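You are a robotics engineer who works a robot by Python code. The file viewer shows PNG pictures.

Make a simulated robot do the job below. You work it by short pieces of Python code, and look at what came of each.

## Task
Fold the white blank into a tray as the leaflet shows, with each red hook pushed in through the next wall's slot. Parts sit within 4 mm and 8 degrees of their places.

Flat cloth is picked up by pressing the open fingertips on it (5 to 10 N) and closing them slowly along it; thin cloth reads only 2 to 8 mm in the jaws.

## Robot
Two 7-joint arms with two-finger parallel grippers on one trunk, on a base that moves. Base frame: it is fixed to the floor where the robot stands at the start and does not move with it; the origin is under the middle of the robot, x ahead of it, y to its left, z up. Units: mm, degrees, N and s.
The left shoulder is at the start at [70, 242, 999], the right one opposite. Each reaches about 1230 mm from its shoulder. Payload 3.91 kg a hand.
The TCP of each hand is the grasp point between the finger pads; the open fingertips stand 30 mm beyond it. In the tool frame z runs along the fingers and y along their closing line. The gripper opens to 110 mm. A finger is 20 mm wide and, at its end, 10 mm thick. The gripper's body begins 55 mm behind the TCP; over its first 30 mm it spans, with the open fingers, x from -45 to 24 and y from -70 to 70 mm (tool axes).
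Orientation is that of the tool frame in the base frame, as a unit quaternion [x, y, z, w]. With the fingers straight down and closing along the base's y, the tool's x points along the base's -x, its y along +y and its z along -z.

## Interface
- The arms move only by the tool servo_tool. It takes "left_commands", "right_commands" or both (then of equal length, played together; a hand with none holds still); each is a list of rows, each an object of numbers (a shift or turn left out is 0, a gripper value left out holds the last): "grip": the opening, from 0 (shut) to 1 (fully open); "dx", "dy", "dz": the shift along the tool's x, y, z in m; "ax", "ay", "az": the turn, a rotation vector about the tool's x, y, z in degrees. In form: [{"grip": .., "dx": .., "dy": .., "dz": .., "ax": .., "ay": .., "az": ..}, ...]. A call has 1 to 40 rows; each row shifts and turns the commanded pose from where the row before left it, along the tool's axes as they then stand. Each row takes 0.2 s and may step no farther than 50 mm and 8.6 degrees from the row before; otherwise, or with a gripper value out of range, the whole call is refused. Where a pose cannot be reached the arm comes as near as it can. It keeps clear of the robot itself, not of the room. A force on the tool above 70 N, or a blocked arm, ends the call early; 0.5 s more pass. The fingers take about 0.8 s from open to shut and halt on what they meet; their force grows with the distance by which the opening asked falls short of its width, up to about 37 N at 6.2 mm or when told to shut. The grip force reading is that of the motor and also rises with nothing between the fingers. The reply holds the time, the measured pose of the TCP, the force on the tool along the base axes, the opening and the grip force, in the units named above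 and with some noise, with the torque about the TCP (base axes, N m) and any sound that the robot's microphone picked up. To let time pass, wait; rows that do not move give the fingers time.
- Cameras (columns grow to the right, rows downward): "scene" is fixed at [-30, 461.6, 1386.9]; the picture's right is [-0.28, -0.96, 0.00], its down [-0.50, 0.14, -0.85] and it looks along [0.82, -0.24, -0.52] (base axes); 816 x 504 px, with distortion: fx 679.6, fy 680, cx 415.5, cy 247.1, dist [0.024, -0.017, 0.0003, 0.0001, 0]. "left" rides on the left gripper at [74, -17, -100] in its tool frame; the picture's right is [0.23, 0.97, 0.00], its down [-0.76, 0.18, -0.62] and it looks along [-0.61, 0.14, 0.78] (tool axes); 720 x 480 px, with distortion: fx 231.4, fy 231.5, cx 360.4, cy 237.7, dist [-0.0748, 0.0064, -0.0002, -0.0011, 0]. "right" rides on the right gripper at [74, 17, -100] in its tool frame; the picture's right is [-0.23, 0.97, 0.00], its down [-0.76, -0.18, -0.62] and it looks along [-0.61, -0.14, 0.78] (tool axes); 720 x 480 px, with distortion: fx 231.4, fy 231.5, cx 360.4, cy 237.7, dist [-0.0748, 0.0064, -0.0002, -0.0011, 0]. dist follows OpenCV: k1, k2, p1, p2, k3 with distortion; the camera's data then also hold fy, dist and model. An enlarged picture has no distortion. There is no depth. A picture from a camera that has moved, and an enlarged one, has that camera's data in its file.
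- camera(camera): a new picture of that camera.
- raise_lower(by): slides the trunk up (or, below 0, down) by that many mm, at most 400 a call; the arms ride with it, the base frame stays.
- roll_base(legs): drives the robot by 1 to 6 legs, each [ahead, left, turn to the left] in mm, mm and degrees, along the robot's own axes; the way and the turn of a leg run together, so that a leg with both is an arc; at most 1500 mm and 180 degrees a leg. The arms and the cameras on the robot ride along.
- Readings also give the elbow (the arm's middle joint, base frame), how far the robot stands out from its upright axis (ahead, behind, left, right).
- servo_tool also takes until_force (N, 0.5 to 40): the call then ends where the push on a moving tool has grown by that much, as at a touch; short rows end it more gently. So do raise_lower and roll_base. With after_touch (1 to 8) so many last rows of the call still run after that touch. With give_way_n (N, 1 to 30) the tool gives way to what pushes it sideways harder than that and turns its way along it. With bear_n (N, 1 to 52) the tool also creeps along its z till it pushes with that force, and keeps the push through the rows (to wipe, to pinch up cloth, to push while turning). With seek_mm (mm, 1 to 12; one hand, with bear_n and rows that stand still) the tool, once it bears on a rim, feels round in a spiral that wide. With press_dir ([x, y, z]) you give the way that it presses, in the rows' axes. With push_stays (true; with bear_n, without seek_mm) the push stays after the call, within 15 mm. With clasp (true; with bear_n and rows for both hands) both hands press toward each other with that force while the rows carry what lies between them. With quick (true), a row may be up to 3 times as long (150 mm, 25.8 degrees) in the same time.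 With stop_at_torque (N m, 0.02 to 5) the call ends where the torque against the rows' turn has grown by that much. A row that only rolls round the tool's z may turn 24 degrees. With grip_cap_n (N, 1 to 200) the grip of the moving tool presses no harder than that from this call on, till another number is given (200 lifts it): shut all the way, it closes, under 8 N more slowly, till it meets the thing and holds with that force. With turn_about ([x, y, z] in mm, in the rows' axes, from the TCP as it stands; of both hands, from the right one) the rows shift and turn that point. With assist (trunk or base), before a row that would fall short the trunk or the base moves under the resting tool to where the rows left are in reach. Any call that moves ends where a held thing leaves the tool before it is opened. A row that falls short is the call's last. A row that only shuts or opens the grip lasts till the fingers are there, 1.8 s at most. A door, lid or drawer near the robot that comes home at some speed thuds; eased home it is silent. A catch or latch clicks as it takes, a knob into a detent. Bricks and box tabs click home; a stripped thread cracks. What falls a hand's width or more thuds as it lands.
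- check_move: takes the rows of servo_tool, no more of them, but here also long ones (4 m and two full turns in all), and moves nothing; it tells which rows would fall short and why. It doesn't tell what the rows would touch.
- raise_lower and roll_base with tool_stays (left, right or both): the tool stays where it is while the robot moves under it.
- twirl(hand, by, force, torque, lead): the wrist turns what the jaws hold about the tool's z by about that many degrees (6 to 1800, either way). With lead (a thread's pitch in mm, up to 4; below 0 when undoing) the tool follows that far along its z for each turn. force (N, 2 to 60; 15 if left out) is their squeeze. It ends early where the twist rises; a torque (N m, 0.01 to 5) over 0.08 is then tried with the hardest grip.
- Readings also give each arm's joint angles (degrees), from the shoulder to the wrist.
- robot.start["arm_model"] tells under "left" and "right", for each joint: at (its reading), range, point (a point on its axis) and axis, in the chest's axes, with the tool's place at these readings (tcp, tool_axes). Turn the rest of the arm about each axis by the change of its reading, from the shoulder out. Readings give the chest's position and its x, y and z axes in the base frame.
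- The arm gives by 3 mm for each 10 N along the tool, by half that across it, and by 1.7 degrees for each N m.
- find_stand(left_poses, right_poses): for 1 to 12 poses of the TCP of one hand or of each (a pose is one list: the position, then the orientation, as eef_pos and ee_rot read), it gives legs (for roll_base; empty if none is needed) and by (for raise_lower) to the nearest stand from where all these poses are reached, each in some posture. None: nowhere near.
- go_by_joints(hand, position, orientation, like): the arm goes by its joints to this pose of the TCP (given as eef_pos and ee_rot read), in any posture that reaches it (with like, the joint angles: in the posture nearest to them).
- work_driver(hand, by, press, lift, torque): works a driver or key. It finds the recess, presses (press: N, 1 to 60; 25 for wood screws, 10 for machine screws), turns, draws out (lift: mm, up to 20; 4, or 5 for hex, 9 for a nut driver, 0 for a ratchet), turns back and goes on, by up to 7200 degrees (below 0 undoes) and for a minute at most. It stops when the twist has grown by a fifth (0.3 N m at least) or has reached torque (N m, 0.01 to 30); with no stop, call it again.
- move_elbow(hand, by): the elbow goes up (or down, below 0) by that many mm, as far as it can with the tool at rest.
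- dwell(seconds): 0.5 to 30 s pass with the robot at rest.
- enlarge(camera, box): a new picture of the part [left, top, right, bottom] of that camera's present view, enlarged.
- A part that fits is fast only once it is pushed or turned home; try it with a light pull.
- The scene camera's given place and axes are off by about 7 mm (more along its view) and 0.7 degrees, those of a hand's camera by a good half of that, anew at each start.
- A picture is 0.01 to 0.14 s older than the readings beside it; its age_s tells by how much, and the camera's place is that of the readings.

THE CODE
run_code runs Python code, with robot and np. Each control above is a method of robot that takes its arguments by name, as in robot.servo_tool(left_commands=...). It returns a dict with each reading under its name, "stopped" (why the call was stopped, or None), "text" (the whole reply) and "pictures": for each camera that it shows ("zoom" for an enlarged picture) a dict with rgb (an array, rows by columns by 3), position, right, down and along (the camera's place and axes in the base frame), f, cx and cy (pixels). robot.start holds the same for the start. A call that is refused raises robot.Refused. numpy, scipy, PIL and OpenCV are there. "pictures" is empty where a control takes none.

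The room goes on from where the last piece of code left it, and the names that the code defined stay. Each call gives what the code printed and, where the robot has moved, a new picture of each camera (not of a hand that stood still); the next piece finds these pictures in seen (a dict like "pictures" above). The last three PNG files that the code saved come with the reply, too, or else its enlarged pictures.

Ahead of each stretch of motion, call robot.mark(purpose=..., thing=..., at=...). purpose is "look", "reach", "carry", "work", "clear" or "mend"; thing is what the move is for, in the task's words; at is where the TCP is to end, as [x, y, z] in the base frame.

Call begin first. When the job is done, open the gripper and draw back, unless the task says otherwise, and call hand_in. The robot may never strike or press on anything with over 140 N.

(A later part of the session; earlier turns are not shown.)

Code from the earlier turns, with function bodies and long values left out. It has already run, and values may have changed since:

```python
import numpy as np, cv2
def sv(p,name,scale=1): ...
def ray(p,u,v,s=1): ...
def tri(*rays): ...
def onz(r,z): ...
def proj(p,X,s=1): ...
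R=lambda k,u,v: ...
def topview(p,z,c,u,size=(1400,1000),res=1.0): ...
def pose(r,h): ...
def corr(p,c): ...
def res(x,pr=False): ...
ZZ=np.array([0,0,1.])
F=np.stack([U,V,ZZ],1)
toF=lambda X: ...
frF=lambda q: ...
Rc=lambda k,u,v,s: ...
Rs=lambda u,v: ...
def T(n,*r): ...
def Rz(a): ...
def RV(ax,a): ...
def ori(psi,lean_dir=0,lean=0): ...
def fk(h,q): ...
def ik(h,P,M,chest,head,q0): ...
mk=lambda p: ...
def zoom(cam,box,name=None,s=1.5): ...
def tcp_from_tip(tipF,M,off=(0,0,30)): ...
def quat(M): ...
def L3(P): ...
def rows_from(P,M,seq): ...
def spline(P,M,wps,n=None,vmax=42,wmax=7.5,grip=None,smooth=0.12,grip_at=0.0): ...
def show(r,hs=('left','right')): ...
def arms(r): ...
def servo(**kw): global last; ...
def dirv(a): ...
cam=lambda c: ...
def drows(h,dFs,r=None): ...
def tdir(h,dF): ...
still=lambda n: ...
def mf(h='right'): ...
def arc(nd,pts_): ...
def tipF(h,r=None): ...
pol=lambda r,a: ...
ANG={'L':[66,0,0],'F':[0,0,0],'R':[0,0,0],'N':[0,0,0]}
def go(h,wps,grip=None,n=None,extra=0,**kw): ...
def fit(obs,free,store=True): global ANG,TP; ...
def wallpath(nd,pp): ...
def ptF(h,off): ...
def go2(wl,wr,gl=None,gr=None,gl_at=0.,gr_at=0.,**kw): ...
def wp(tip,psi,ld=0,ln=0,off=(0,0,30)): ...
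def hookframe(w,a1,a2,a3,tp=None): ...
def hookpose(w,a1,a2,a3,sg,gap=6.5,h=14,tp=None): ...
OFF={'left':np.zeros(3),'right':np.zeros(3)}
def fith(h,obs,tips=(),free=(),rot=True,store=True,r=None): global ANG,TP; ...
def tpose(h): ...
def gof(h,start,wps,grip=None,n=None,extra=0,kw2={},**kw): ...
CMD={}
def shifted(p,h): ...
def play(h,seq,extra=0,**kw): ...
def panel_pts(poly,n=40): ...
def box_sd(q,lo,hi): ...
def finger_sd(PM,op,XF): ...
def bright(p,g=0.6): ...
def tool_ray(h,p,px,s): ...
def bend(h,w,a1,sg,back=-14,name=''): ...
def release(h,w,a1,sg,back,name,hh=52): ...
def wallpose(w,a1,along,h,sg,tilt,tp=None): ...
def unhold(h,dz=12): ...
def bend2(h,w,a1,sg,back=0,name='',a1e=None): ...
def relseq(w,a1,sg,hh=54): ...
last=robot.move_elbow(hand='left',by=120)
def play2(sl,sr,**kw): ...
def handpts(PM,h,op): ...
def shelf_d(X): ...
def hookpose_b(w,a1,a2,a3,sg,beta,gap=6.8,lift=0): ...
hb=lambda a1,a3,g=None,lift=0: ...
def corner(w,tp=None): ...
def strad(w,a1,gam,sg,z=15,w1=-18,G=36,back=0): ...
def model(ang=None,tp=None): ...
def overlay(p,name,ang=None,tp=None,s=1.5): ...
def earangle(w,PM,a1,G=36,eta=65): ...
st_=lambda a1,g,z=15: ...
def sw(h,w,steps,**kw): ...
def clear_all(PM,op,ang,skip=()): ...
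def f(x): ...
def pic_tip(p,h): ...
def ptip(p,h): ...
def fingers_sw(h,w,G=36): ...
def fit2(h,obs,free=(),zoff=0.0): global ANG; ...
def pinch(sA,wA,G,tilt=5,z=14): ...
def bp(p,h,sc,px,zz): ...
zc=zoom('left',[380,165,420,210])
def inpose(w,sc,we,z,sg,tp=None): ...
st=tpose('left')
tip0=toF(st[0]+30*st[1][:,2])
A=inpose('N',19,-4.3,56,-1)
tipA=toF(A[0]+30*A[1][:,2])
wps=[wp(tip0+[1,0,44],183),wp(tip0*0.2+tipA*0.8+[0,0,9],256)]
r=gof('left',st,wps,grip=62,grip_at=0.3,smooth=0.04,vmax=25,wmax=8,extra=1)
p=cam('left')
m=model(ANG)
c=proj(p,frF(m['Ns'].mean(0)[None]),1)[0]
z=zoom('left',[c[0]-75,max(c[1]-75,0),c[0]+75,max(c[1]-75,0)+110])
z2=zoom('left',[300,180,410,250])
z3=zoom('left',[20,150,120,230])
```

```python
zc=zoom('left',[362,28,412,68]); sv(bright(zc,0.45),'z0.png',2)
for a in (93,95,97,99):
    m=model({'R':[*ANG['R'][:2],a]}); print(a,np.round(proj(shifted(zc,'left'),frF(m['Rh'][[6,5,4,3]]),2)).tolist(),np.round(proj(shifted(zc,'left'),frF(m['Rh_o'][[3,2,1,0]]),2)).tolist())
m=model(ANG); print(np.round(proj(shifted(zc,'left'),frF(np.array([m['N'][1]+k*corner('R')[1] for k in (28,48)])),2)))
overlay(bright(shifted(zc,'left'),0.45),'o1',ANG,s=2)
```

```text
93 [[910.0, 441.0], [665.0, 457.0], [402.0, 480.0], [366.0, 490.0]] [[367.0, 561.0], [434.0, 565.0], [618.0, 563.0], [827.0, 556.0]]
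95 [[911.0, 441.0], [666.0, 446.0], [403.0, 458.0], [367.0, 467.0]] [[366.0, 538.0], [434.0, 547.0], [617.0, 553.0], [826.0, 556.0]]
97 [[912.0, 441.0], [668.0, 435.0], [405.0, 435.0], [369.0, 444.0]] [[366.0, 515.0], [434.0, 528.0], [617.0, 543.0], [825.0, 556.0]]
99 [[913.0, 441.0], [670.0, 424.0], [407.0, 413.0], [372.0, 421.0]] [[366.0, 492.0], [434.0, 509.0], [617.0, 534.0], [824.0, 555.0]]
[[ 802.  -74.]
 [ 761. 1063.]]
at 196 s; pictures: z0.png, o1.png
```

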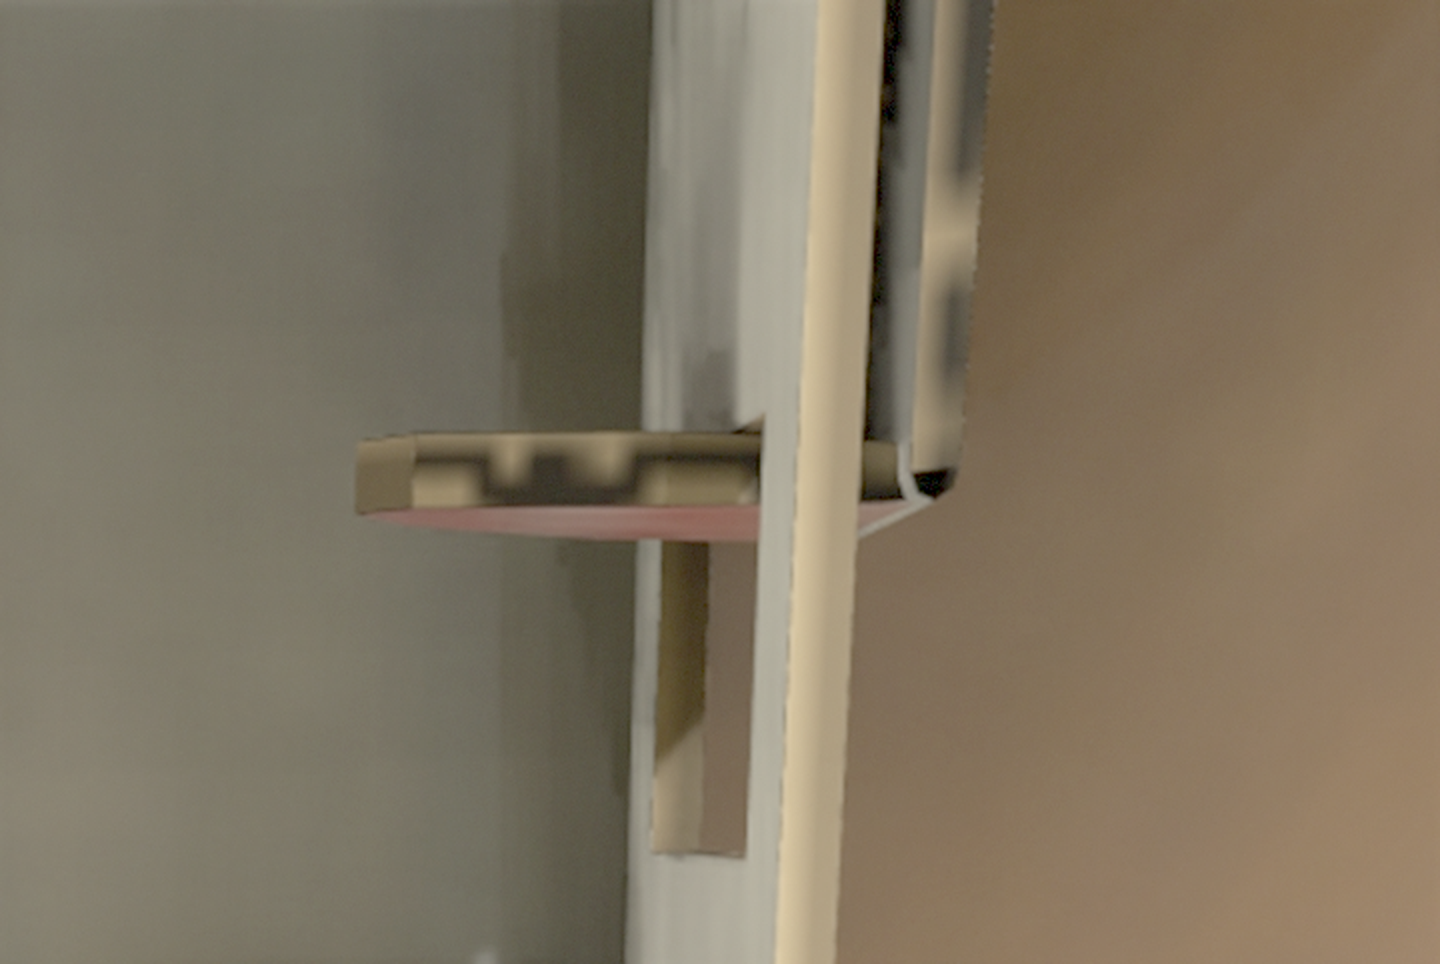

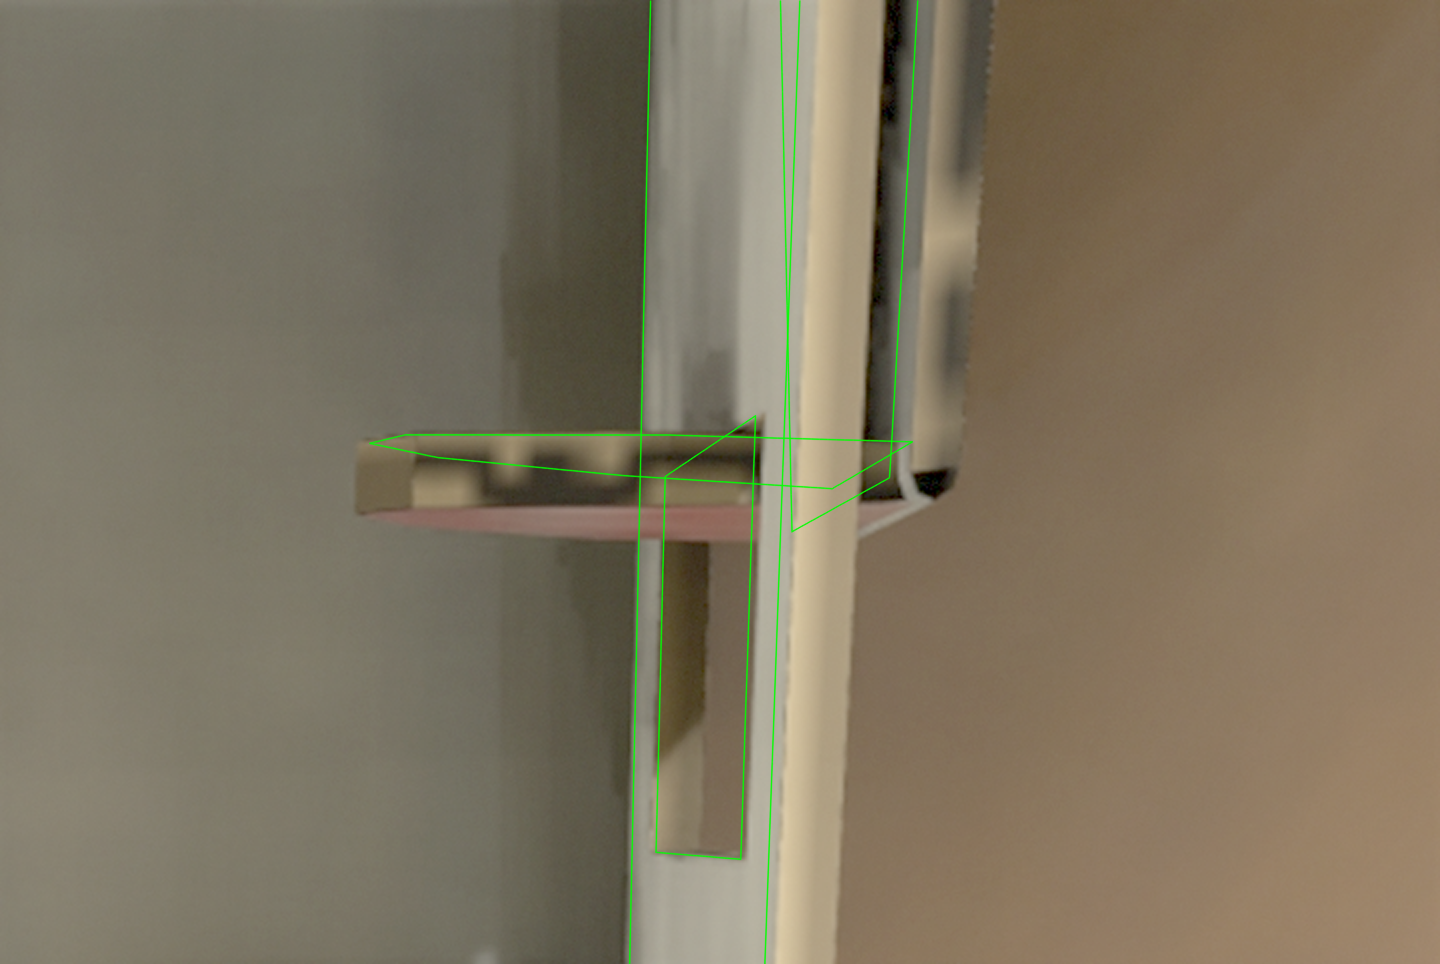

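```python
fit2('left',[(z2,2,'Ls',0,(527,419)),(z2,2,'Ls',1,(496,642)),(z2,2,'Ls',2,(358,645)),(z2,2,'L',1,(1084,702)),(z2,2,'L',0,(1043,345)),(z2,2,'Nh',3,(388,398)),(z2,2,'Nh',0,(503,464))],free=('N1','N2'),zoff=0)
P,M=tpose('left'); print(toF(P+30*M[:,2]), toF(CMD['left'][0]+30*CMD['left'][1][:,2]))
st=(0.6*P+0.4*CMD['left'][0],CMD['left'][1]); o,s,t=corner('N')
r=gof('left',st,[inpose('N',19,-8,50,-1),inpose('N',19,-4.3,12,-1)],smooth=0.1,vmax=25,extra=1); show(r)
z=zoom('left',[290,170,420,260]); sv(bright(z,0.6),'z0.png',2)
m=model(ANG)
for k in ('Ls','Nh'): print(k,np.round(proj(shifted(z,'left'),frF(m[k]),2)).tolist())
```

```text
off [-2.96 -1.36  0.  ] {'N1': np.float64(89.8), 'N2': np.float64(61.6)} res [-0.2  0.2 -0.2  0.3 -0.1  0.3  0.1 -0.2 -0.  -0.5 -0.2 -0.4  0.7  0.4]
[-160.66    6.42   57.4 ] [-159.47    6.65   56.08]
left tip [-157.47   30.56   11.1 ] psi 272.1 lean [ 0.26 -0.  ] F [-0.25 -0.53  0.  ] M [ 0.01 -0.02  0.03] op 61.7 gf 0.0
right tip [56.99 50.8  20.3 ] psi 181.4 lean [-0. -0.] F [0. 0. 5.] M [-0.07 -0.06  0.02] op 0.5 gf 36.7
Ls [[445.0, 419.0], [394.0, 674.0], [236.0, 644.0], [309.0, 392.0]]
Nh [[423.0, 467.0], [386.0, 397.0], [346.0, 351.0], [322.0, 357.0], [318.0, 402.0], [352.0, 539.0], [387.0, 640.0]]
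at 197 s; pictures: scene, left, z0.png
```

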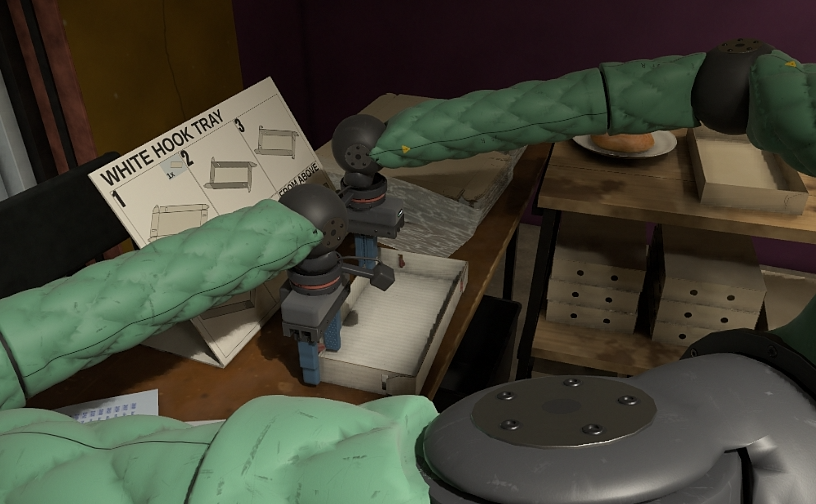

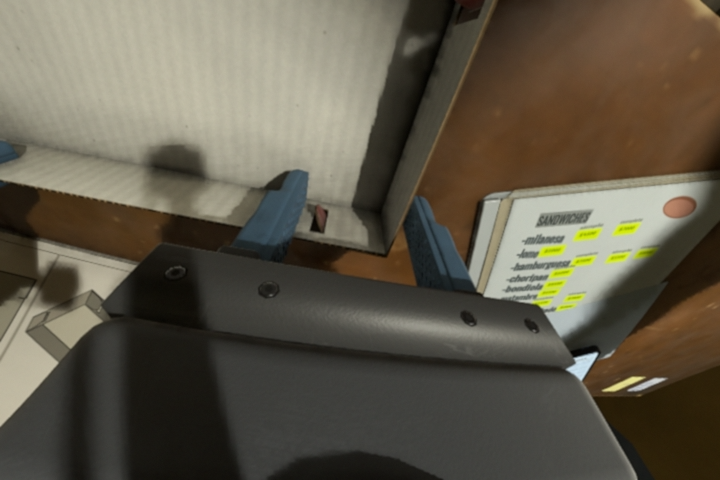

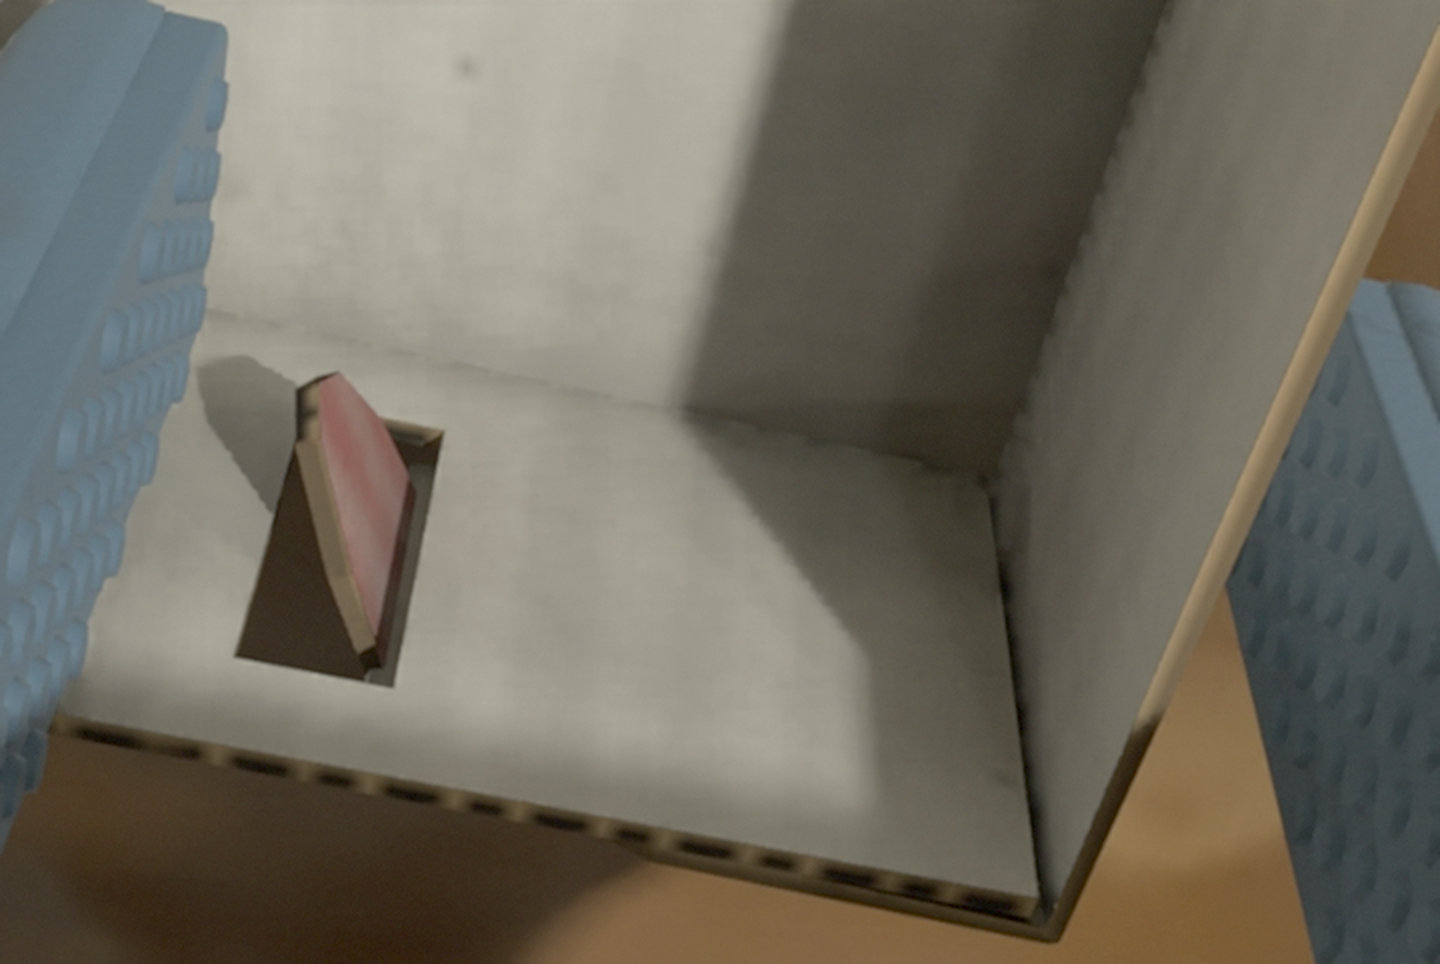

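```python
fit2('left',[(z,2,'Ls',0,(445,430)),(z,2,'Ls',1,(394,687)),(z,2,'Ls',2,(234,657)),(z,2,'L',1,(1037,896)),(z,2,'L',0,(987,480)),(z,2,'Nh',3,(318,381)),(z,2,'Nh',0,(412,484))],free=('N1','N2'),zoff=0.3)
print(fingers_sw('left','N',61.7)); a_=bp(z,'left',2,(227,25),11.4); print(a_)
fs=fingers_sw('left','N',61.7); cen=(a_[0]-31.6+fs[:,0].mean())/2; print(cen)
ds=16.6-cen
robot.mark(purpose='work',thing='red hook of the near wall, set square inside the slot',at=L3(pose(last,'left')[0]+F@(ds*s)))
rr=drows('left',[ds*s,-1.2*t]); rr[0]['grip']=56/110; rr[1]['grip']=47/110
r=servo(left_commands=rr+[dict(grip=39.3/110)]+still(3)); show(r); print(mf('left'),[l for l in r['text'].split('\n') if 'heard' in l])
z=zoom('left',[290,170,420,260]); sv(bright(z,0.6),'z0.png',2)
```

```text
off [-2.9  -2.71  0.3 ] {'N1': np.float64(89.3), 'N2': np.float64(61.4)} res [-0.1  0.3 -0.1  0.2  0.   0.2 -0.1 -0.2 -0.1 -0.6 -0.  -0.1  0.5  0.1]
[[ 48.3  -6.3]
 [-13.4  -6.6]
 [ 48.4 -26.3]
 [-13.3 -26.6]]
[ 51.9 -25.1]
18.9
left tip [-159.63   27.39   13.9 ] psi 272.0 lean [-0.1   0.05] F [ 2.14 -0.49 -0.1 ] M [ 0.03 -0.15 -0.21] op 40.2 gf 6.1
right tip [55.79 51.94 18.5 ] psi 181.4 lean [0.11 0.03] F [-2.64  0.16  4.7 ] M [-0.06 -0.02  0.  ] op 0.5 gf 36.8
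[ 2.89 -0.84  0.09] []
at 199 s; pictures: scene, left, z0.png
```

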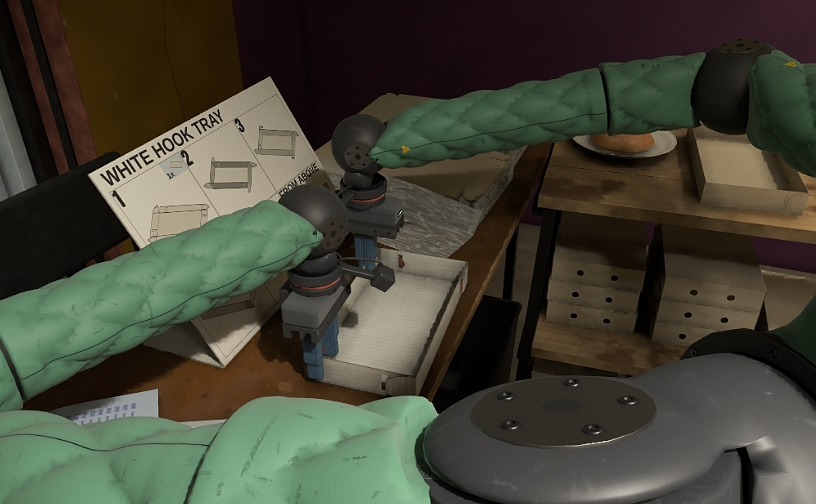

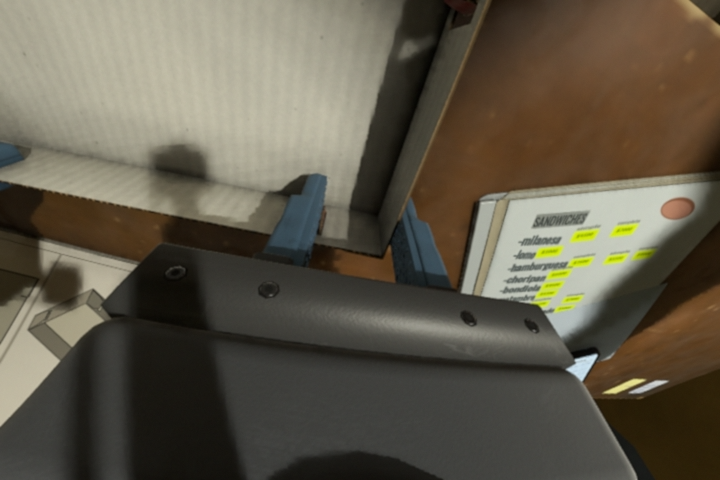

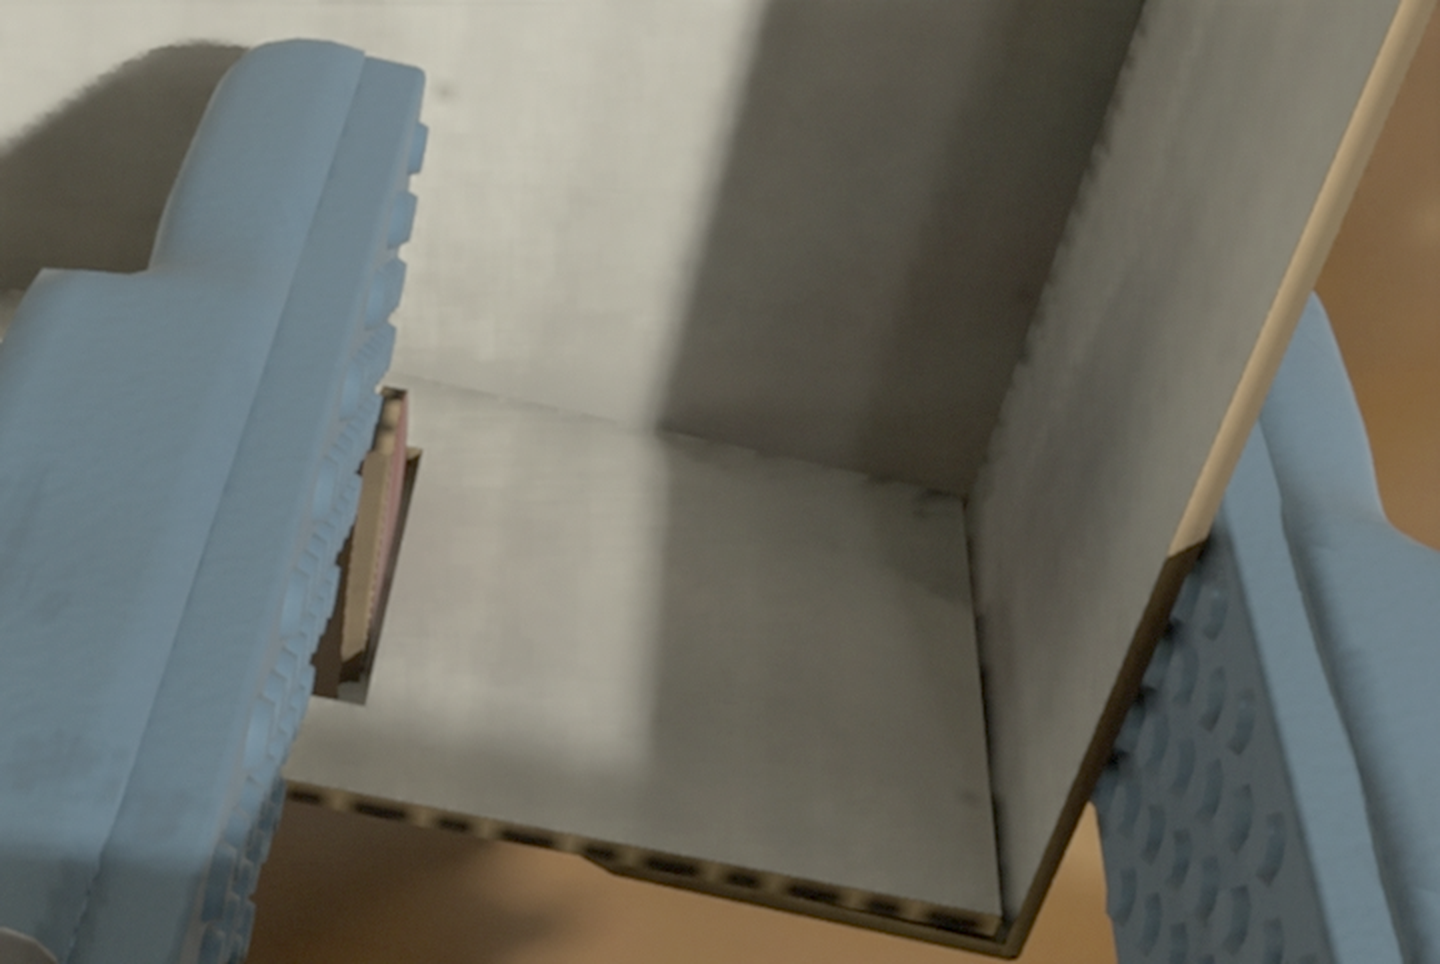

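```python
fit2('left',[(z,2,'Ls',0,(422,450)),(z,2,'Ls',1,(365,706)),(z,2,'L',1,(1001,914)),(z,2,'L',0,(961,496))],zoff=-1)
zc=zoom('left',[305,195,345,245]); sv(bright(zc,0.6),'z0.png',2)
for e_ in (87.5,89):
  for a in (84,87,90,93):
    m=model({'N':[90,e_,a]}); print(e_,a,np.round(proj(shifted(zc,'left'),frF(m['Nh'][[6,5,4,3,2,1,0]]),2)).tolist())
ANG['N']=[90,88,87]
overlay(bright(shifted(zc,'left'),0.6),'o1',ANG,s=2)
```

```text
off [-1.62 -3.79 -1.  ] {} res [-0.2  0.2 -0.2  0.2  0.2  0.   0.2 -0.4]
87.5 84 [[634.0, 774.0], [638.0, 591.0], [652.0, 343.0], [667.0, 260.0], [685.0, 248.0], [701.0, 330.0], [708.0, 457.0]]
87.5 87 [[634.0, 775.0], [648.0, 593.0], [674.0, 346.0], [690.0, 263.0], [704.0, 251.0], [711.0, 332.0], [708.0, 458.0]]
87.5 90 [[634.0, 776.0], [658.0, 596.0], [695.0, 350.0], [712.0, 268.0], [722.0, 255.0], [720.0, 334.0], [708.0, 459.0]]
87.5 93 [[634.0, 777.0], [668.0, 598.0], [716.0, 355.0], [734.0, 273.0], [740.0, 259.0], [729.0, 337.0], [708.0, 460.0]]
89 84 [[638.0, 750.0], [646.0, 566.0], [666.0, 317.0], [682.0, 235.0], [698.0, 223.0], [709.0, 306.0], [711.0, 434.0]]
89 87 [[638.0, 751.0], [656.0, 569.0], [688.0, 321.0], [704.0, 239.0], [716.0, 227.0], [719.0, 308.0], [711.0, 435.0]]
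89 90 [[637.0, 752.0], [666.0, 571.0], [709.0, 325.0], [727.0, 243.0], [735.0, 231.0], [728.0, 311.0], [711.0, 436.0]]
89 93 [[637.0, 753.0], [676.0, 574.0], [730.0, 331.0], [749.0, 249.0], [753.0, 236.0], [737.0, 314.0], [711.0, 437.0]]
at 199 s; pictures: z0.png, o1.png
```

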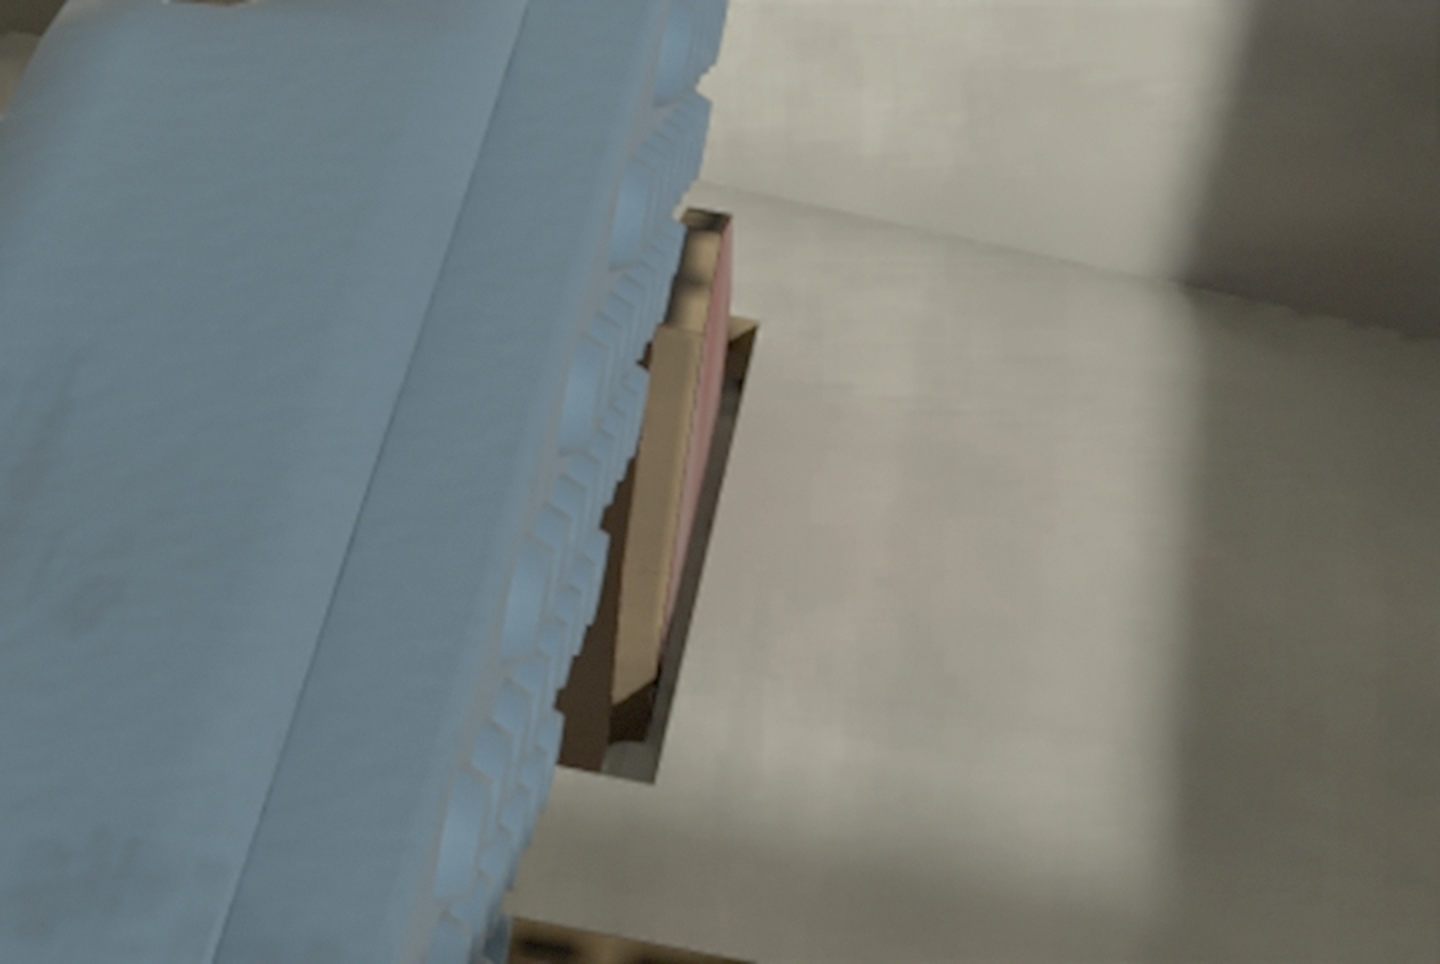

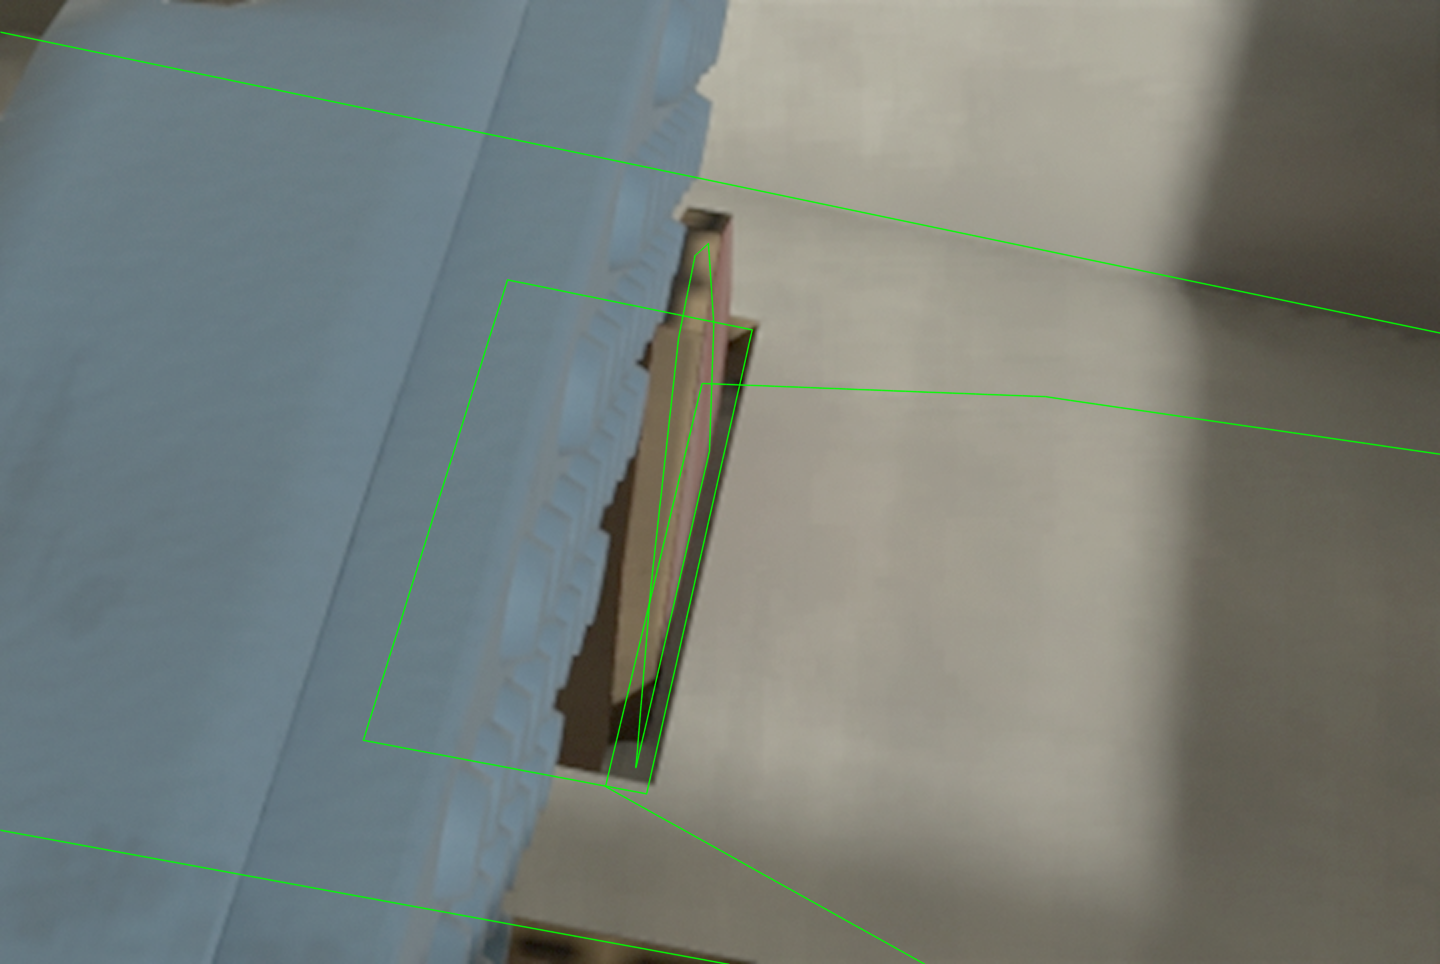

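```python
ANG['N']=[90,88.5,89]; ANG['R']=[89.5,86.4,97.6]
OFF['left']=np.array([-1.5,-1.5,0.]); st=tpose('left'); tip0=toF(st[0]+30*st[1][:,2]); CMD['left']=st
A=inpose('R',37.3,-4.0,12,1); tipA=toF(A[0]+30*A[1][:,2]); print(tip0,tipA)
wps=[wp(tip0+[2,-2,42],268),wp(tipA+[1,0,43],187),wp(tipA,183.2)]
sq=spline(*st,wps,smooth=0.04,grip=18,grip_at=0.3,vmax=26,wmax=8)
print([clear_all((P,M),g or 52,ANG) for P,M,g in sq])
robot.mark(purpose='mend',thing='red hook of the front wall, bent slightly too far',at=L3(wps[-1][0]))
r=play('left',[(*st,52)]+sq,extra=1); show(r)
o,s,t=corner('R')
z=zoom('left',[280,140,420,250]); sv(bright(z,0.5),'z0.png',2)
```

```text
[-161.13   25.89   13.9 ] [-160.69  -70.55   12.  ]
[('Nh', 4.0), ('N', 7.0), ('N', 14.2), ('N', 14.1), ('N', 13.6), ('N', 13.4), ('N', 13.3), ('N', 13.2), ('N', 13.2), ('N', 13.1), ('N', 13.0), ('N', 13.0), ('N', 12.5), ('N', 4.1), ('N', 4.1), ('N', 4.2)]
left tip [-158.56  -66.59    9.1 ] psi 183.1 lean [ 0.54 -0.18] F [ 0.61  0.89 -0.1 ] M [ 0.    0.   -0.03] op 18.2 gf 0.0
right tip [57.21 50.47 19.  ] psi 181.4 lean [-0. -0.] F [0.08 0.78 4.4 ] M [-0.04 -0.07 -0.02] op 0.5 gf 37.2
at 203 s; pictures: scene, left, z0.png
```

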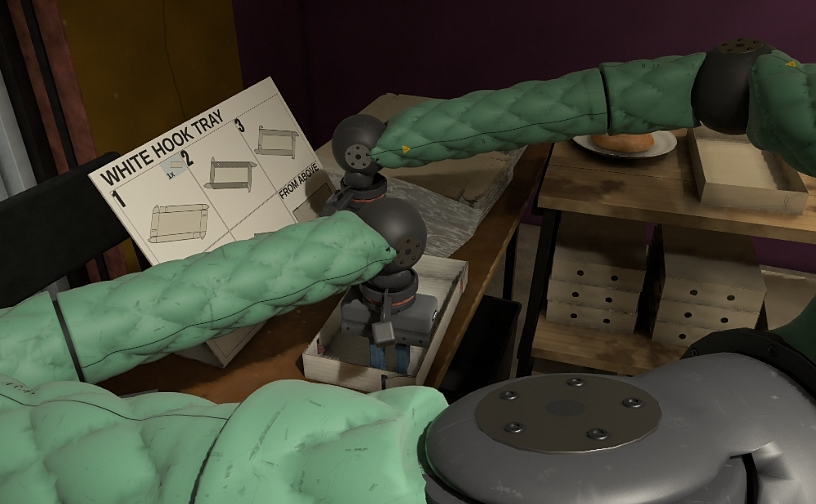

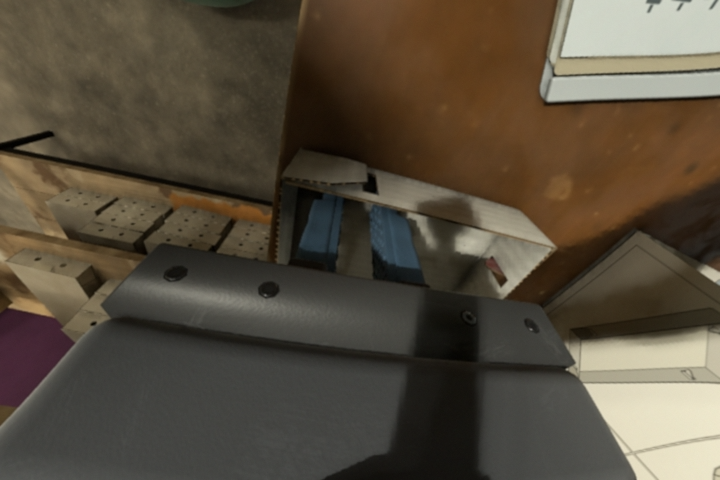

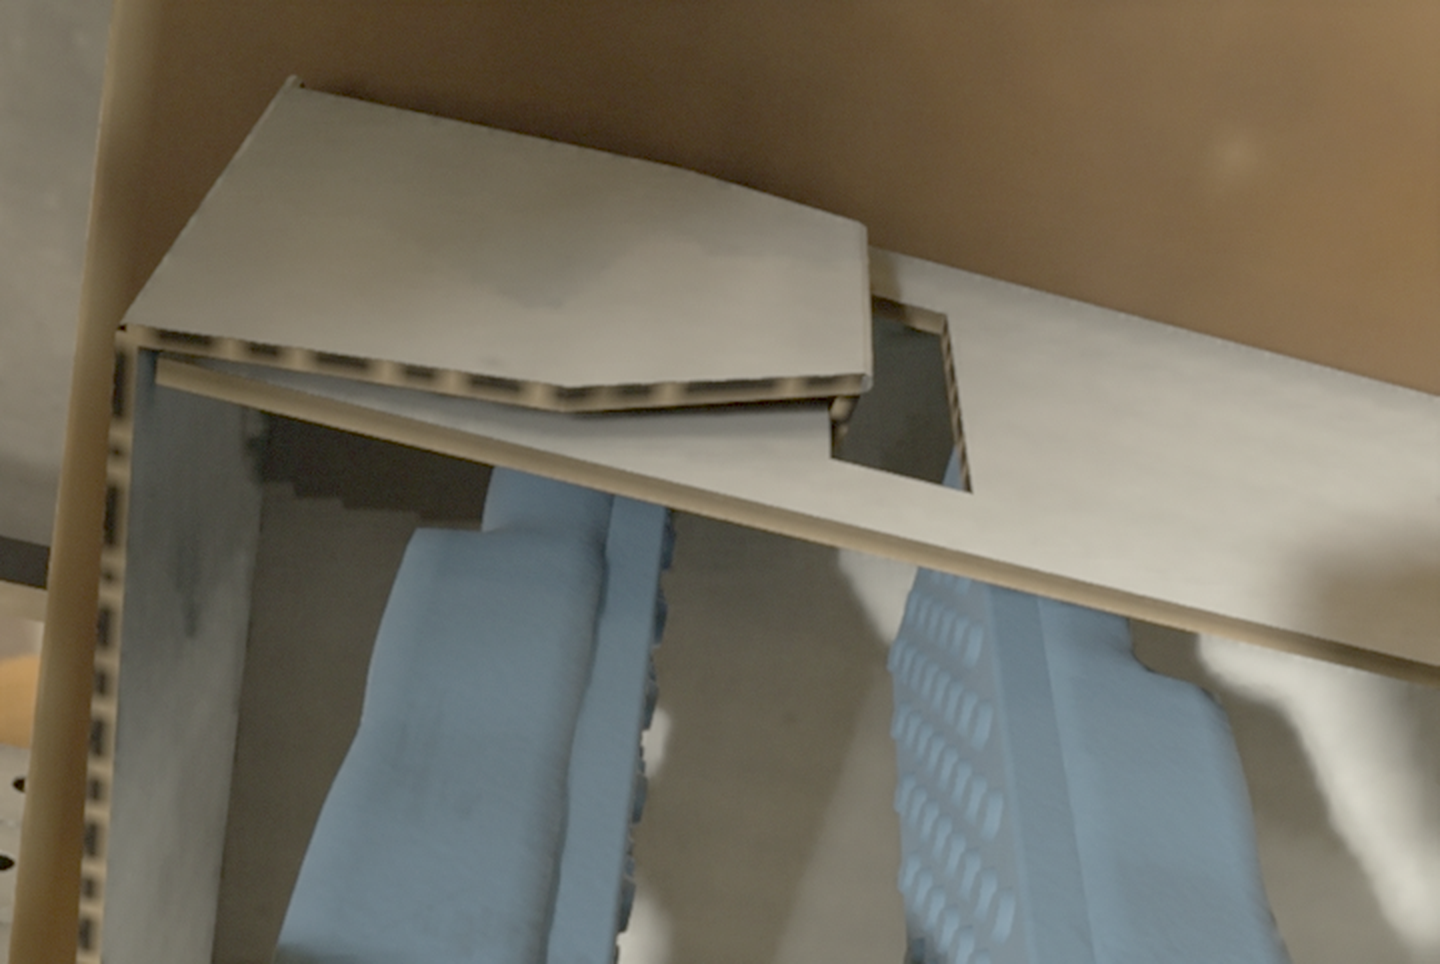

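```python
fit2('left',[(z,2,'Ns_o',1,(831,457)),(z,2,'Ns_o',2,(973,493)),(z,2,'Ns_o',3,(948,316)),(z,2,'Re_o',3,(866,373)),(z,2,'N_o',1,(159,357)),(z,2,'Re_o',2,(863,223))],free=('R1',),zoff=1)
fs=fingers_sw('left','R',18.2); b_=bp(z,'left',2,(889,657),10.1); print(fs,b_)
cen=(fs[:,0].mean()+b_[0]-9.3)/2; we=(fs[2:,1].mean()+b_[1]+20)/2; print(cen,we)
ds=37.7-cen; dw=-2.6-we
rr=drows('left',[ds*s+dw*t]); rr[0]['grip']=10/110
r=servo(left_commands=rr+[dict(grip=0)]+still(1)+drows('left',[-2.5*t,-2.5*t])+still(2),grip_cap_n=200); show(r); print(mf('left'),[l for l in r['text'].split('\n') if 'heard' in l])
z=zoom('left',[280,140,420,250]); sv(bright(z,0.5),'z0.png',2)
```

```text
off [-0.28 -1.86  1.  ] {'R1': np.float64(86.5)} res [ 0.   0.1 -0.  -0.  -0.  -0.3  0.  -0.1  0.1  0.2 -0.1  0.1]
[[ 30.4 -26.2]
 [ 48.6 -25.8]
 [ 30.   -6.2]
 [ 48.2  -5.8]] [ 48.6 -26.5]
39.300000000000004 -6.25
left tip [-157.86  -70.53    8.5 ] psi 183.1 lean [ 0.51 -0.07] F [-2.97 -0.43  1.4 ] M [0.   0.01 0.01] op 0.3 gf 37.0
right tip [57.75 50.52 19.  ] psi 181.5 lean [-0.07 -0.14] F [1.27 0.25 4.2 ] M [-0.06 -0.03  0.06] op 0.5 gf 36.8
[-2.57 -0.77 -0.21] ['heard: click']
at 205 s; pictures: scene, left, z0.png
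```

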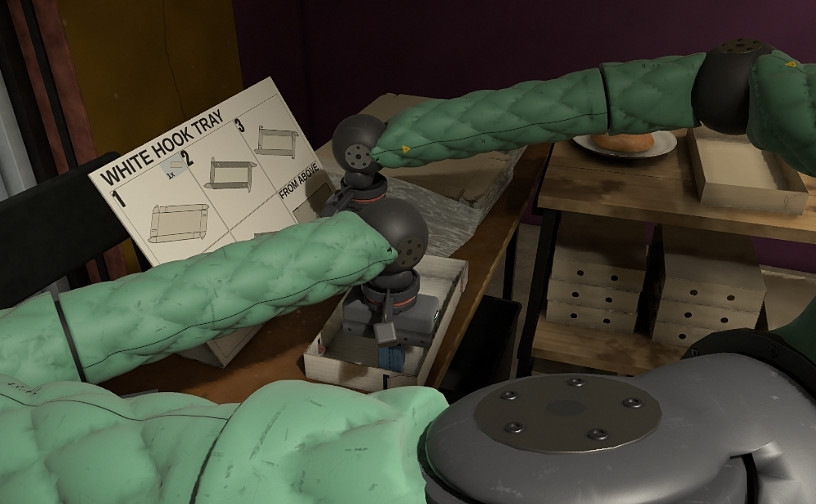

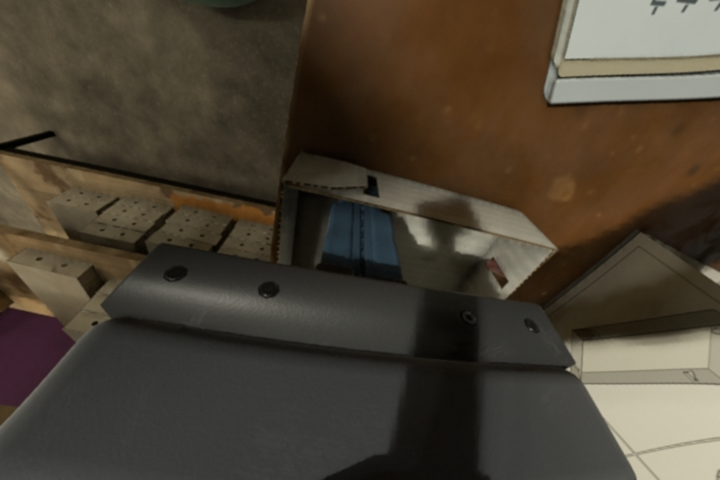

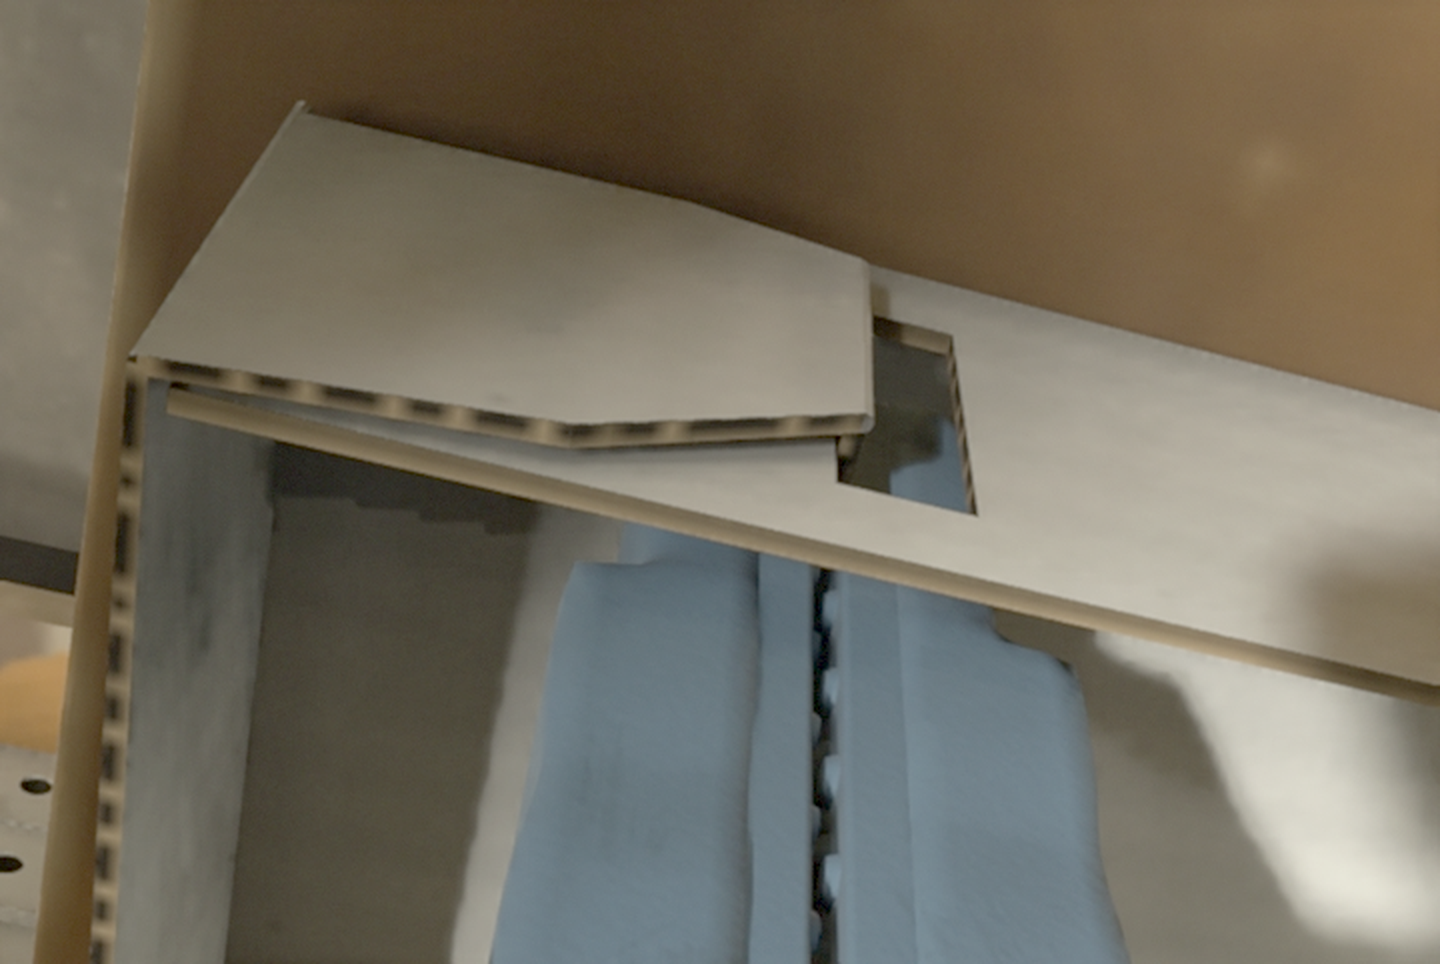

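```python
fit2('left',[(z,2,'Ns_o',1,(836,481)),(z,2,'Ns_o',2,(978,516)),(z,2,'Ns_o',3,(953,335)),(z,2,'Re_o',3,(868,413)),(z,2,'N_o',1,(170,388)),(z,2,'Re_o',2,(865,258))],free=('R0','R1'),zoff=1.5)
fs=fingers_sw('left','R',0.3); print(fs)
zc=zoom('left',[345,165,395,215]); sv(bright(zc,0.45),'z0.png',2)
for a in (88,92,96,100):
    m=model({'R':[*ANG['R'][:2],a]}); print(a,np.round(proj(shifted(zc,'left'),frF(m['Rh_o'][[6,5,4]]),2)).tolist(),np.round(proj(shifted(zc,'left'),frF(m['Ns_o'][[1]]),2)).tolist())
zs=zoom('scene',[360,350,420,395]); sv(bright(zs,0.7),'z1.png',1.3)
```

```text
off [-1.2   0.66  1.5 ] {'R0': np.float64(89.6), 'R1': np.float64(87.8)} res [ 0.   0.1 -0.2 -0.  -0.1 -0.1  0.  -0.2  0.3  0.  -0.1  0.2]
[[ 38.  -25.7]
 [ 38.3 -25.7]
 [ 37.5  -5.7]
 [ 37.8  -5.7]]
88 [[680.0, 400.0], [636.0, 573.0], [592.0, 705.0]] [[898.0, -1110.0]]
92 [[680.0, 402.0], [621.0, 572.0], [562.0, 701.0]] [[898.0, -1110.0]]
96 [[679.0, 404.0], [606.0, 569.0], [533.0, 695.0]] [[898.0, -1110.0]]
100 [[679.0, 405.0], [591.0, 566.0], [505.0, 687.0]] [[898.0, -1110.0]]
at 205 s; pictures: z0.png, z1.png
```

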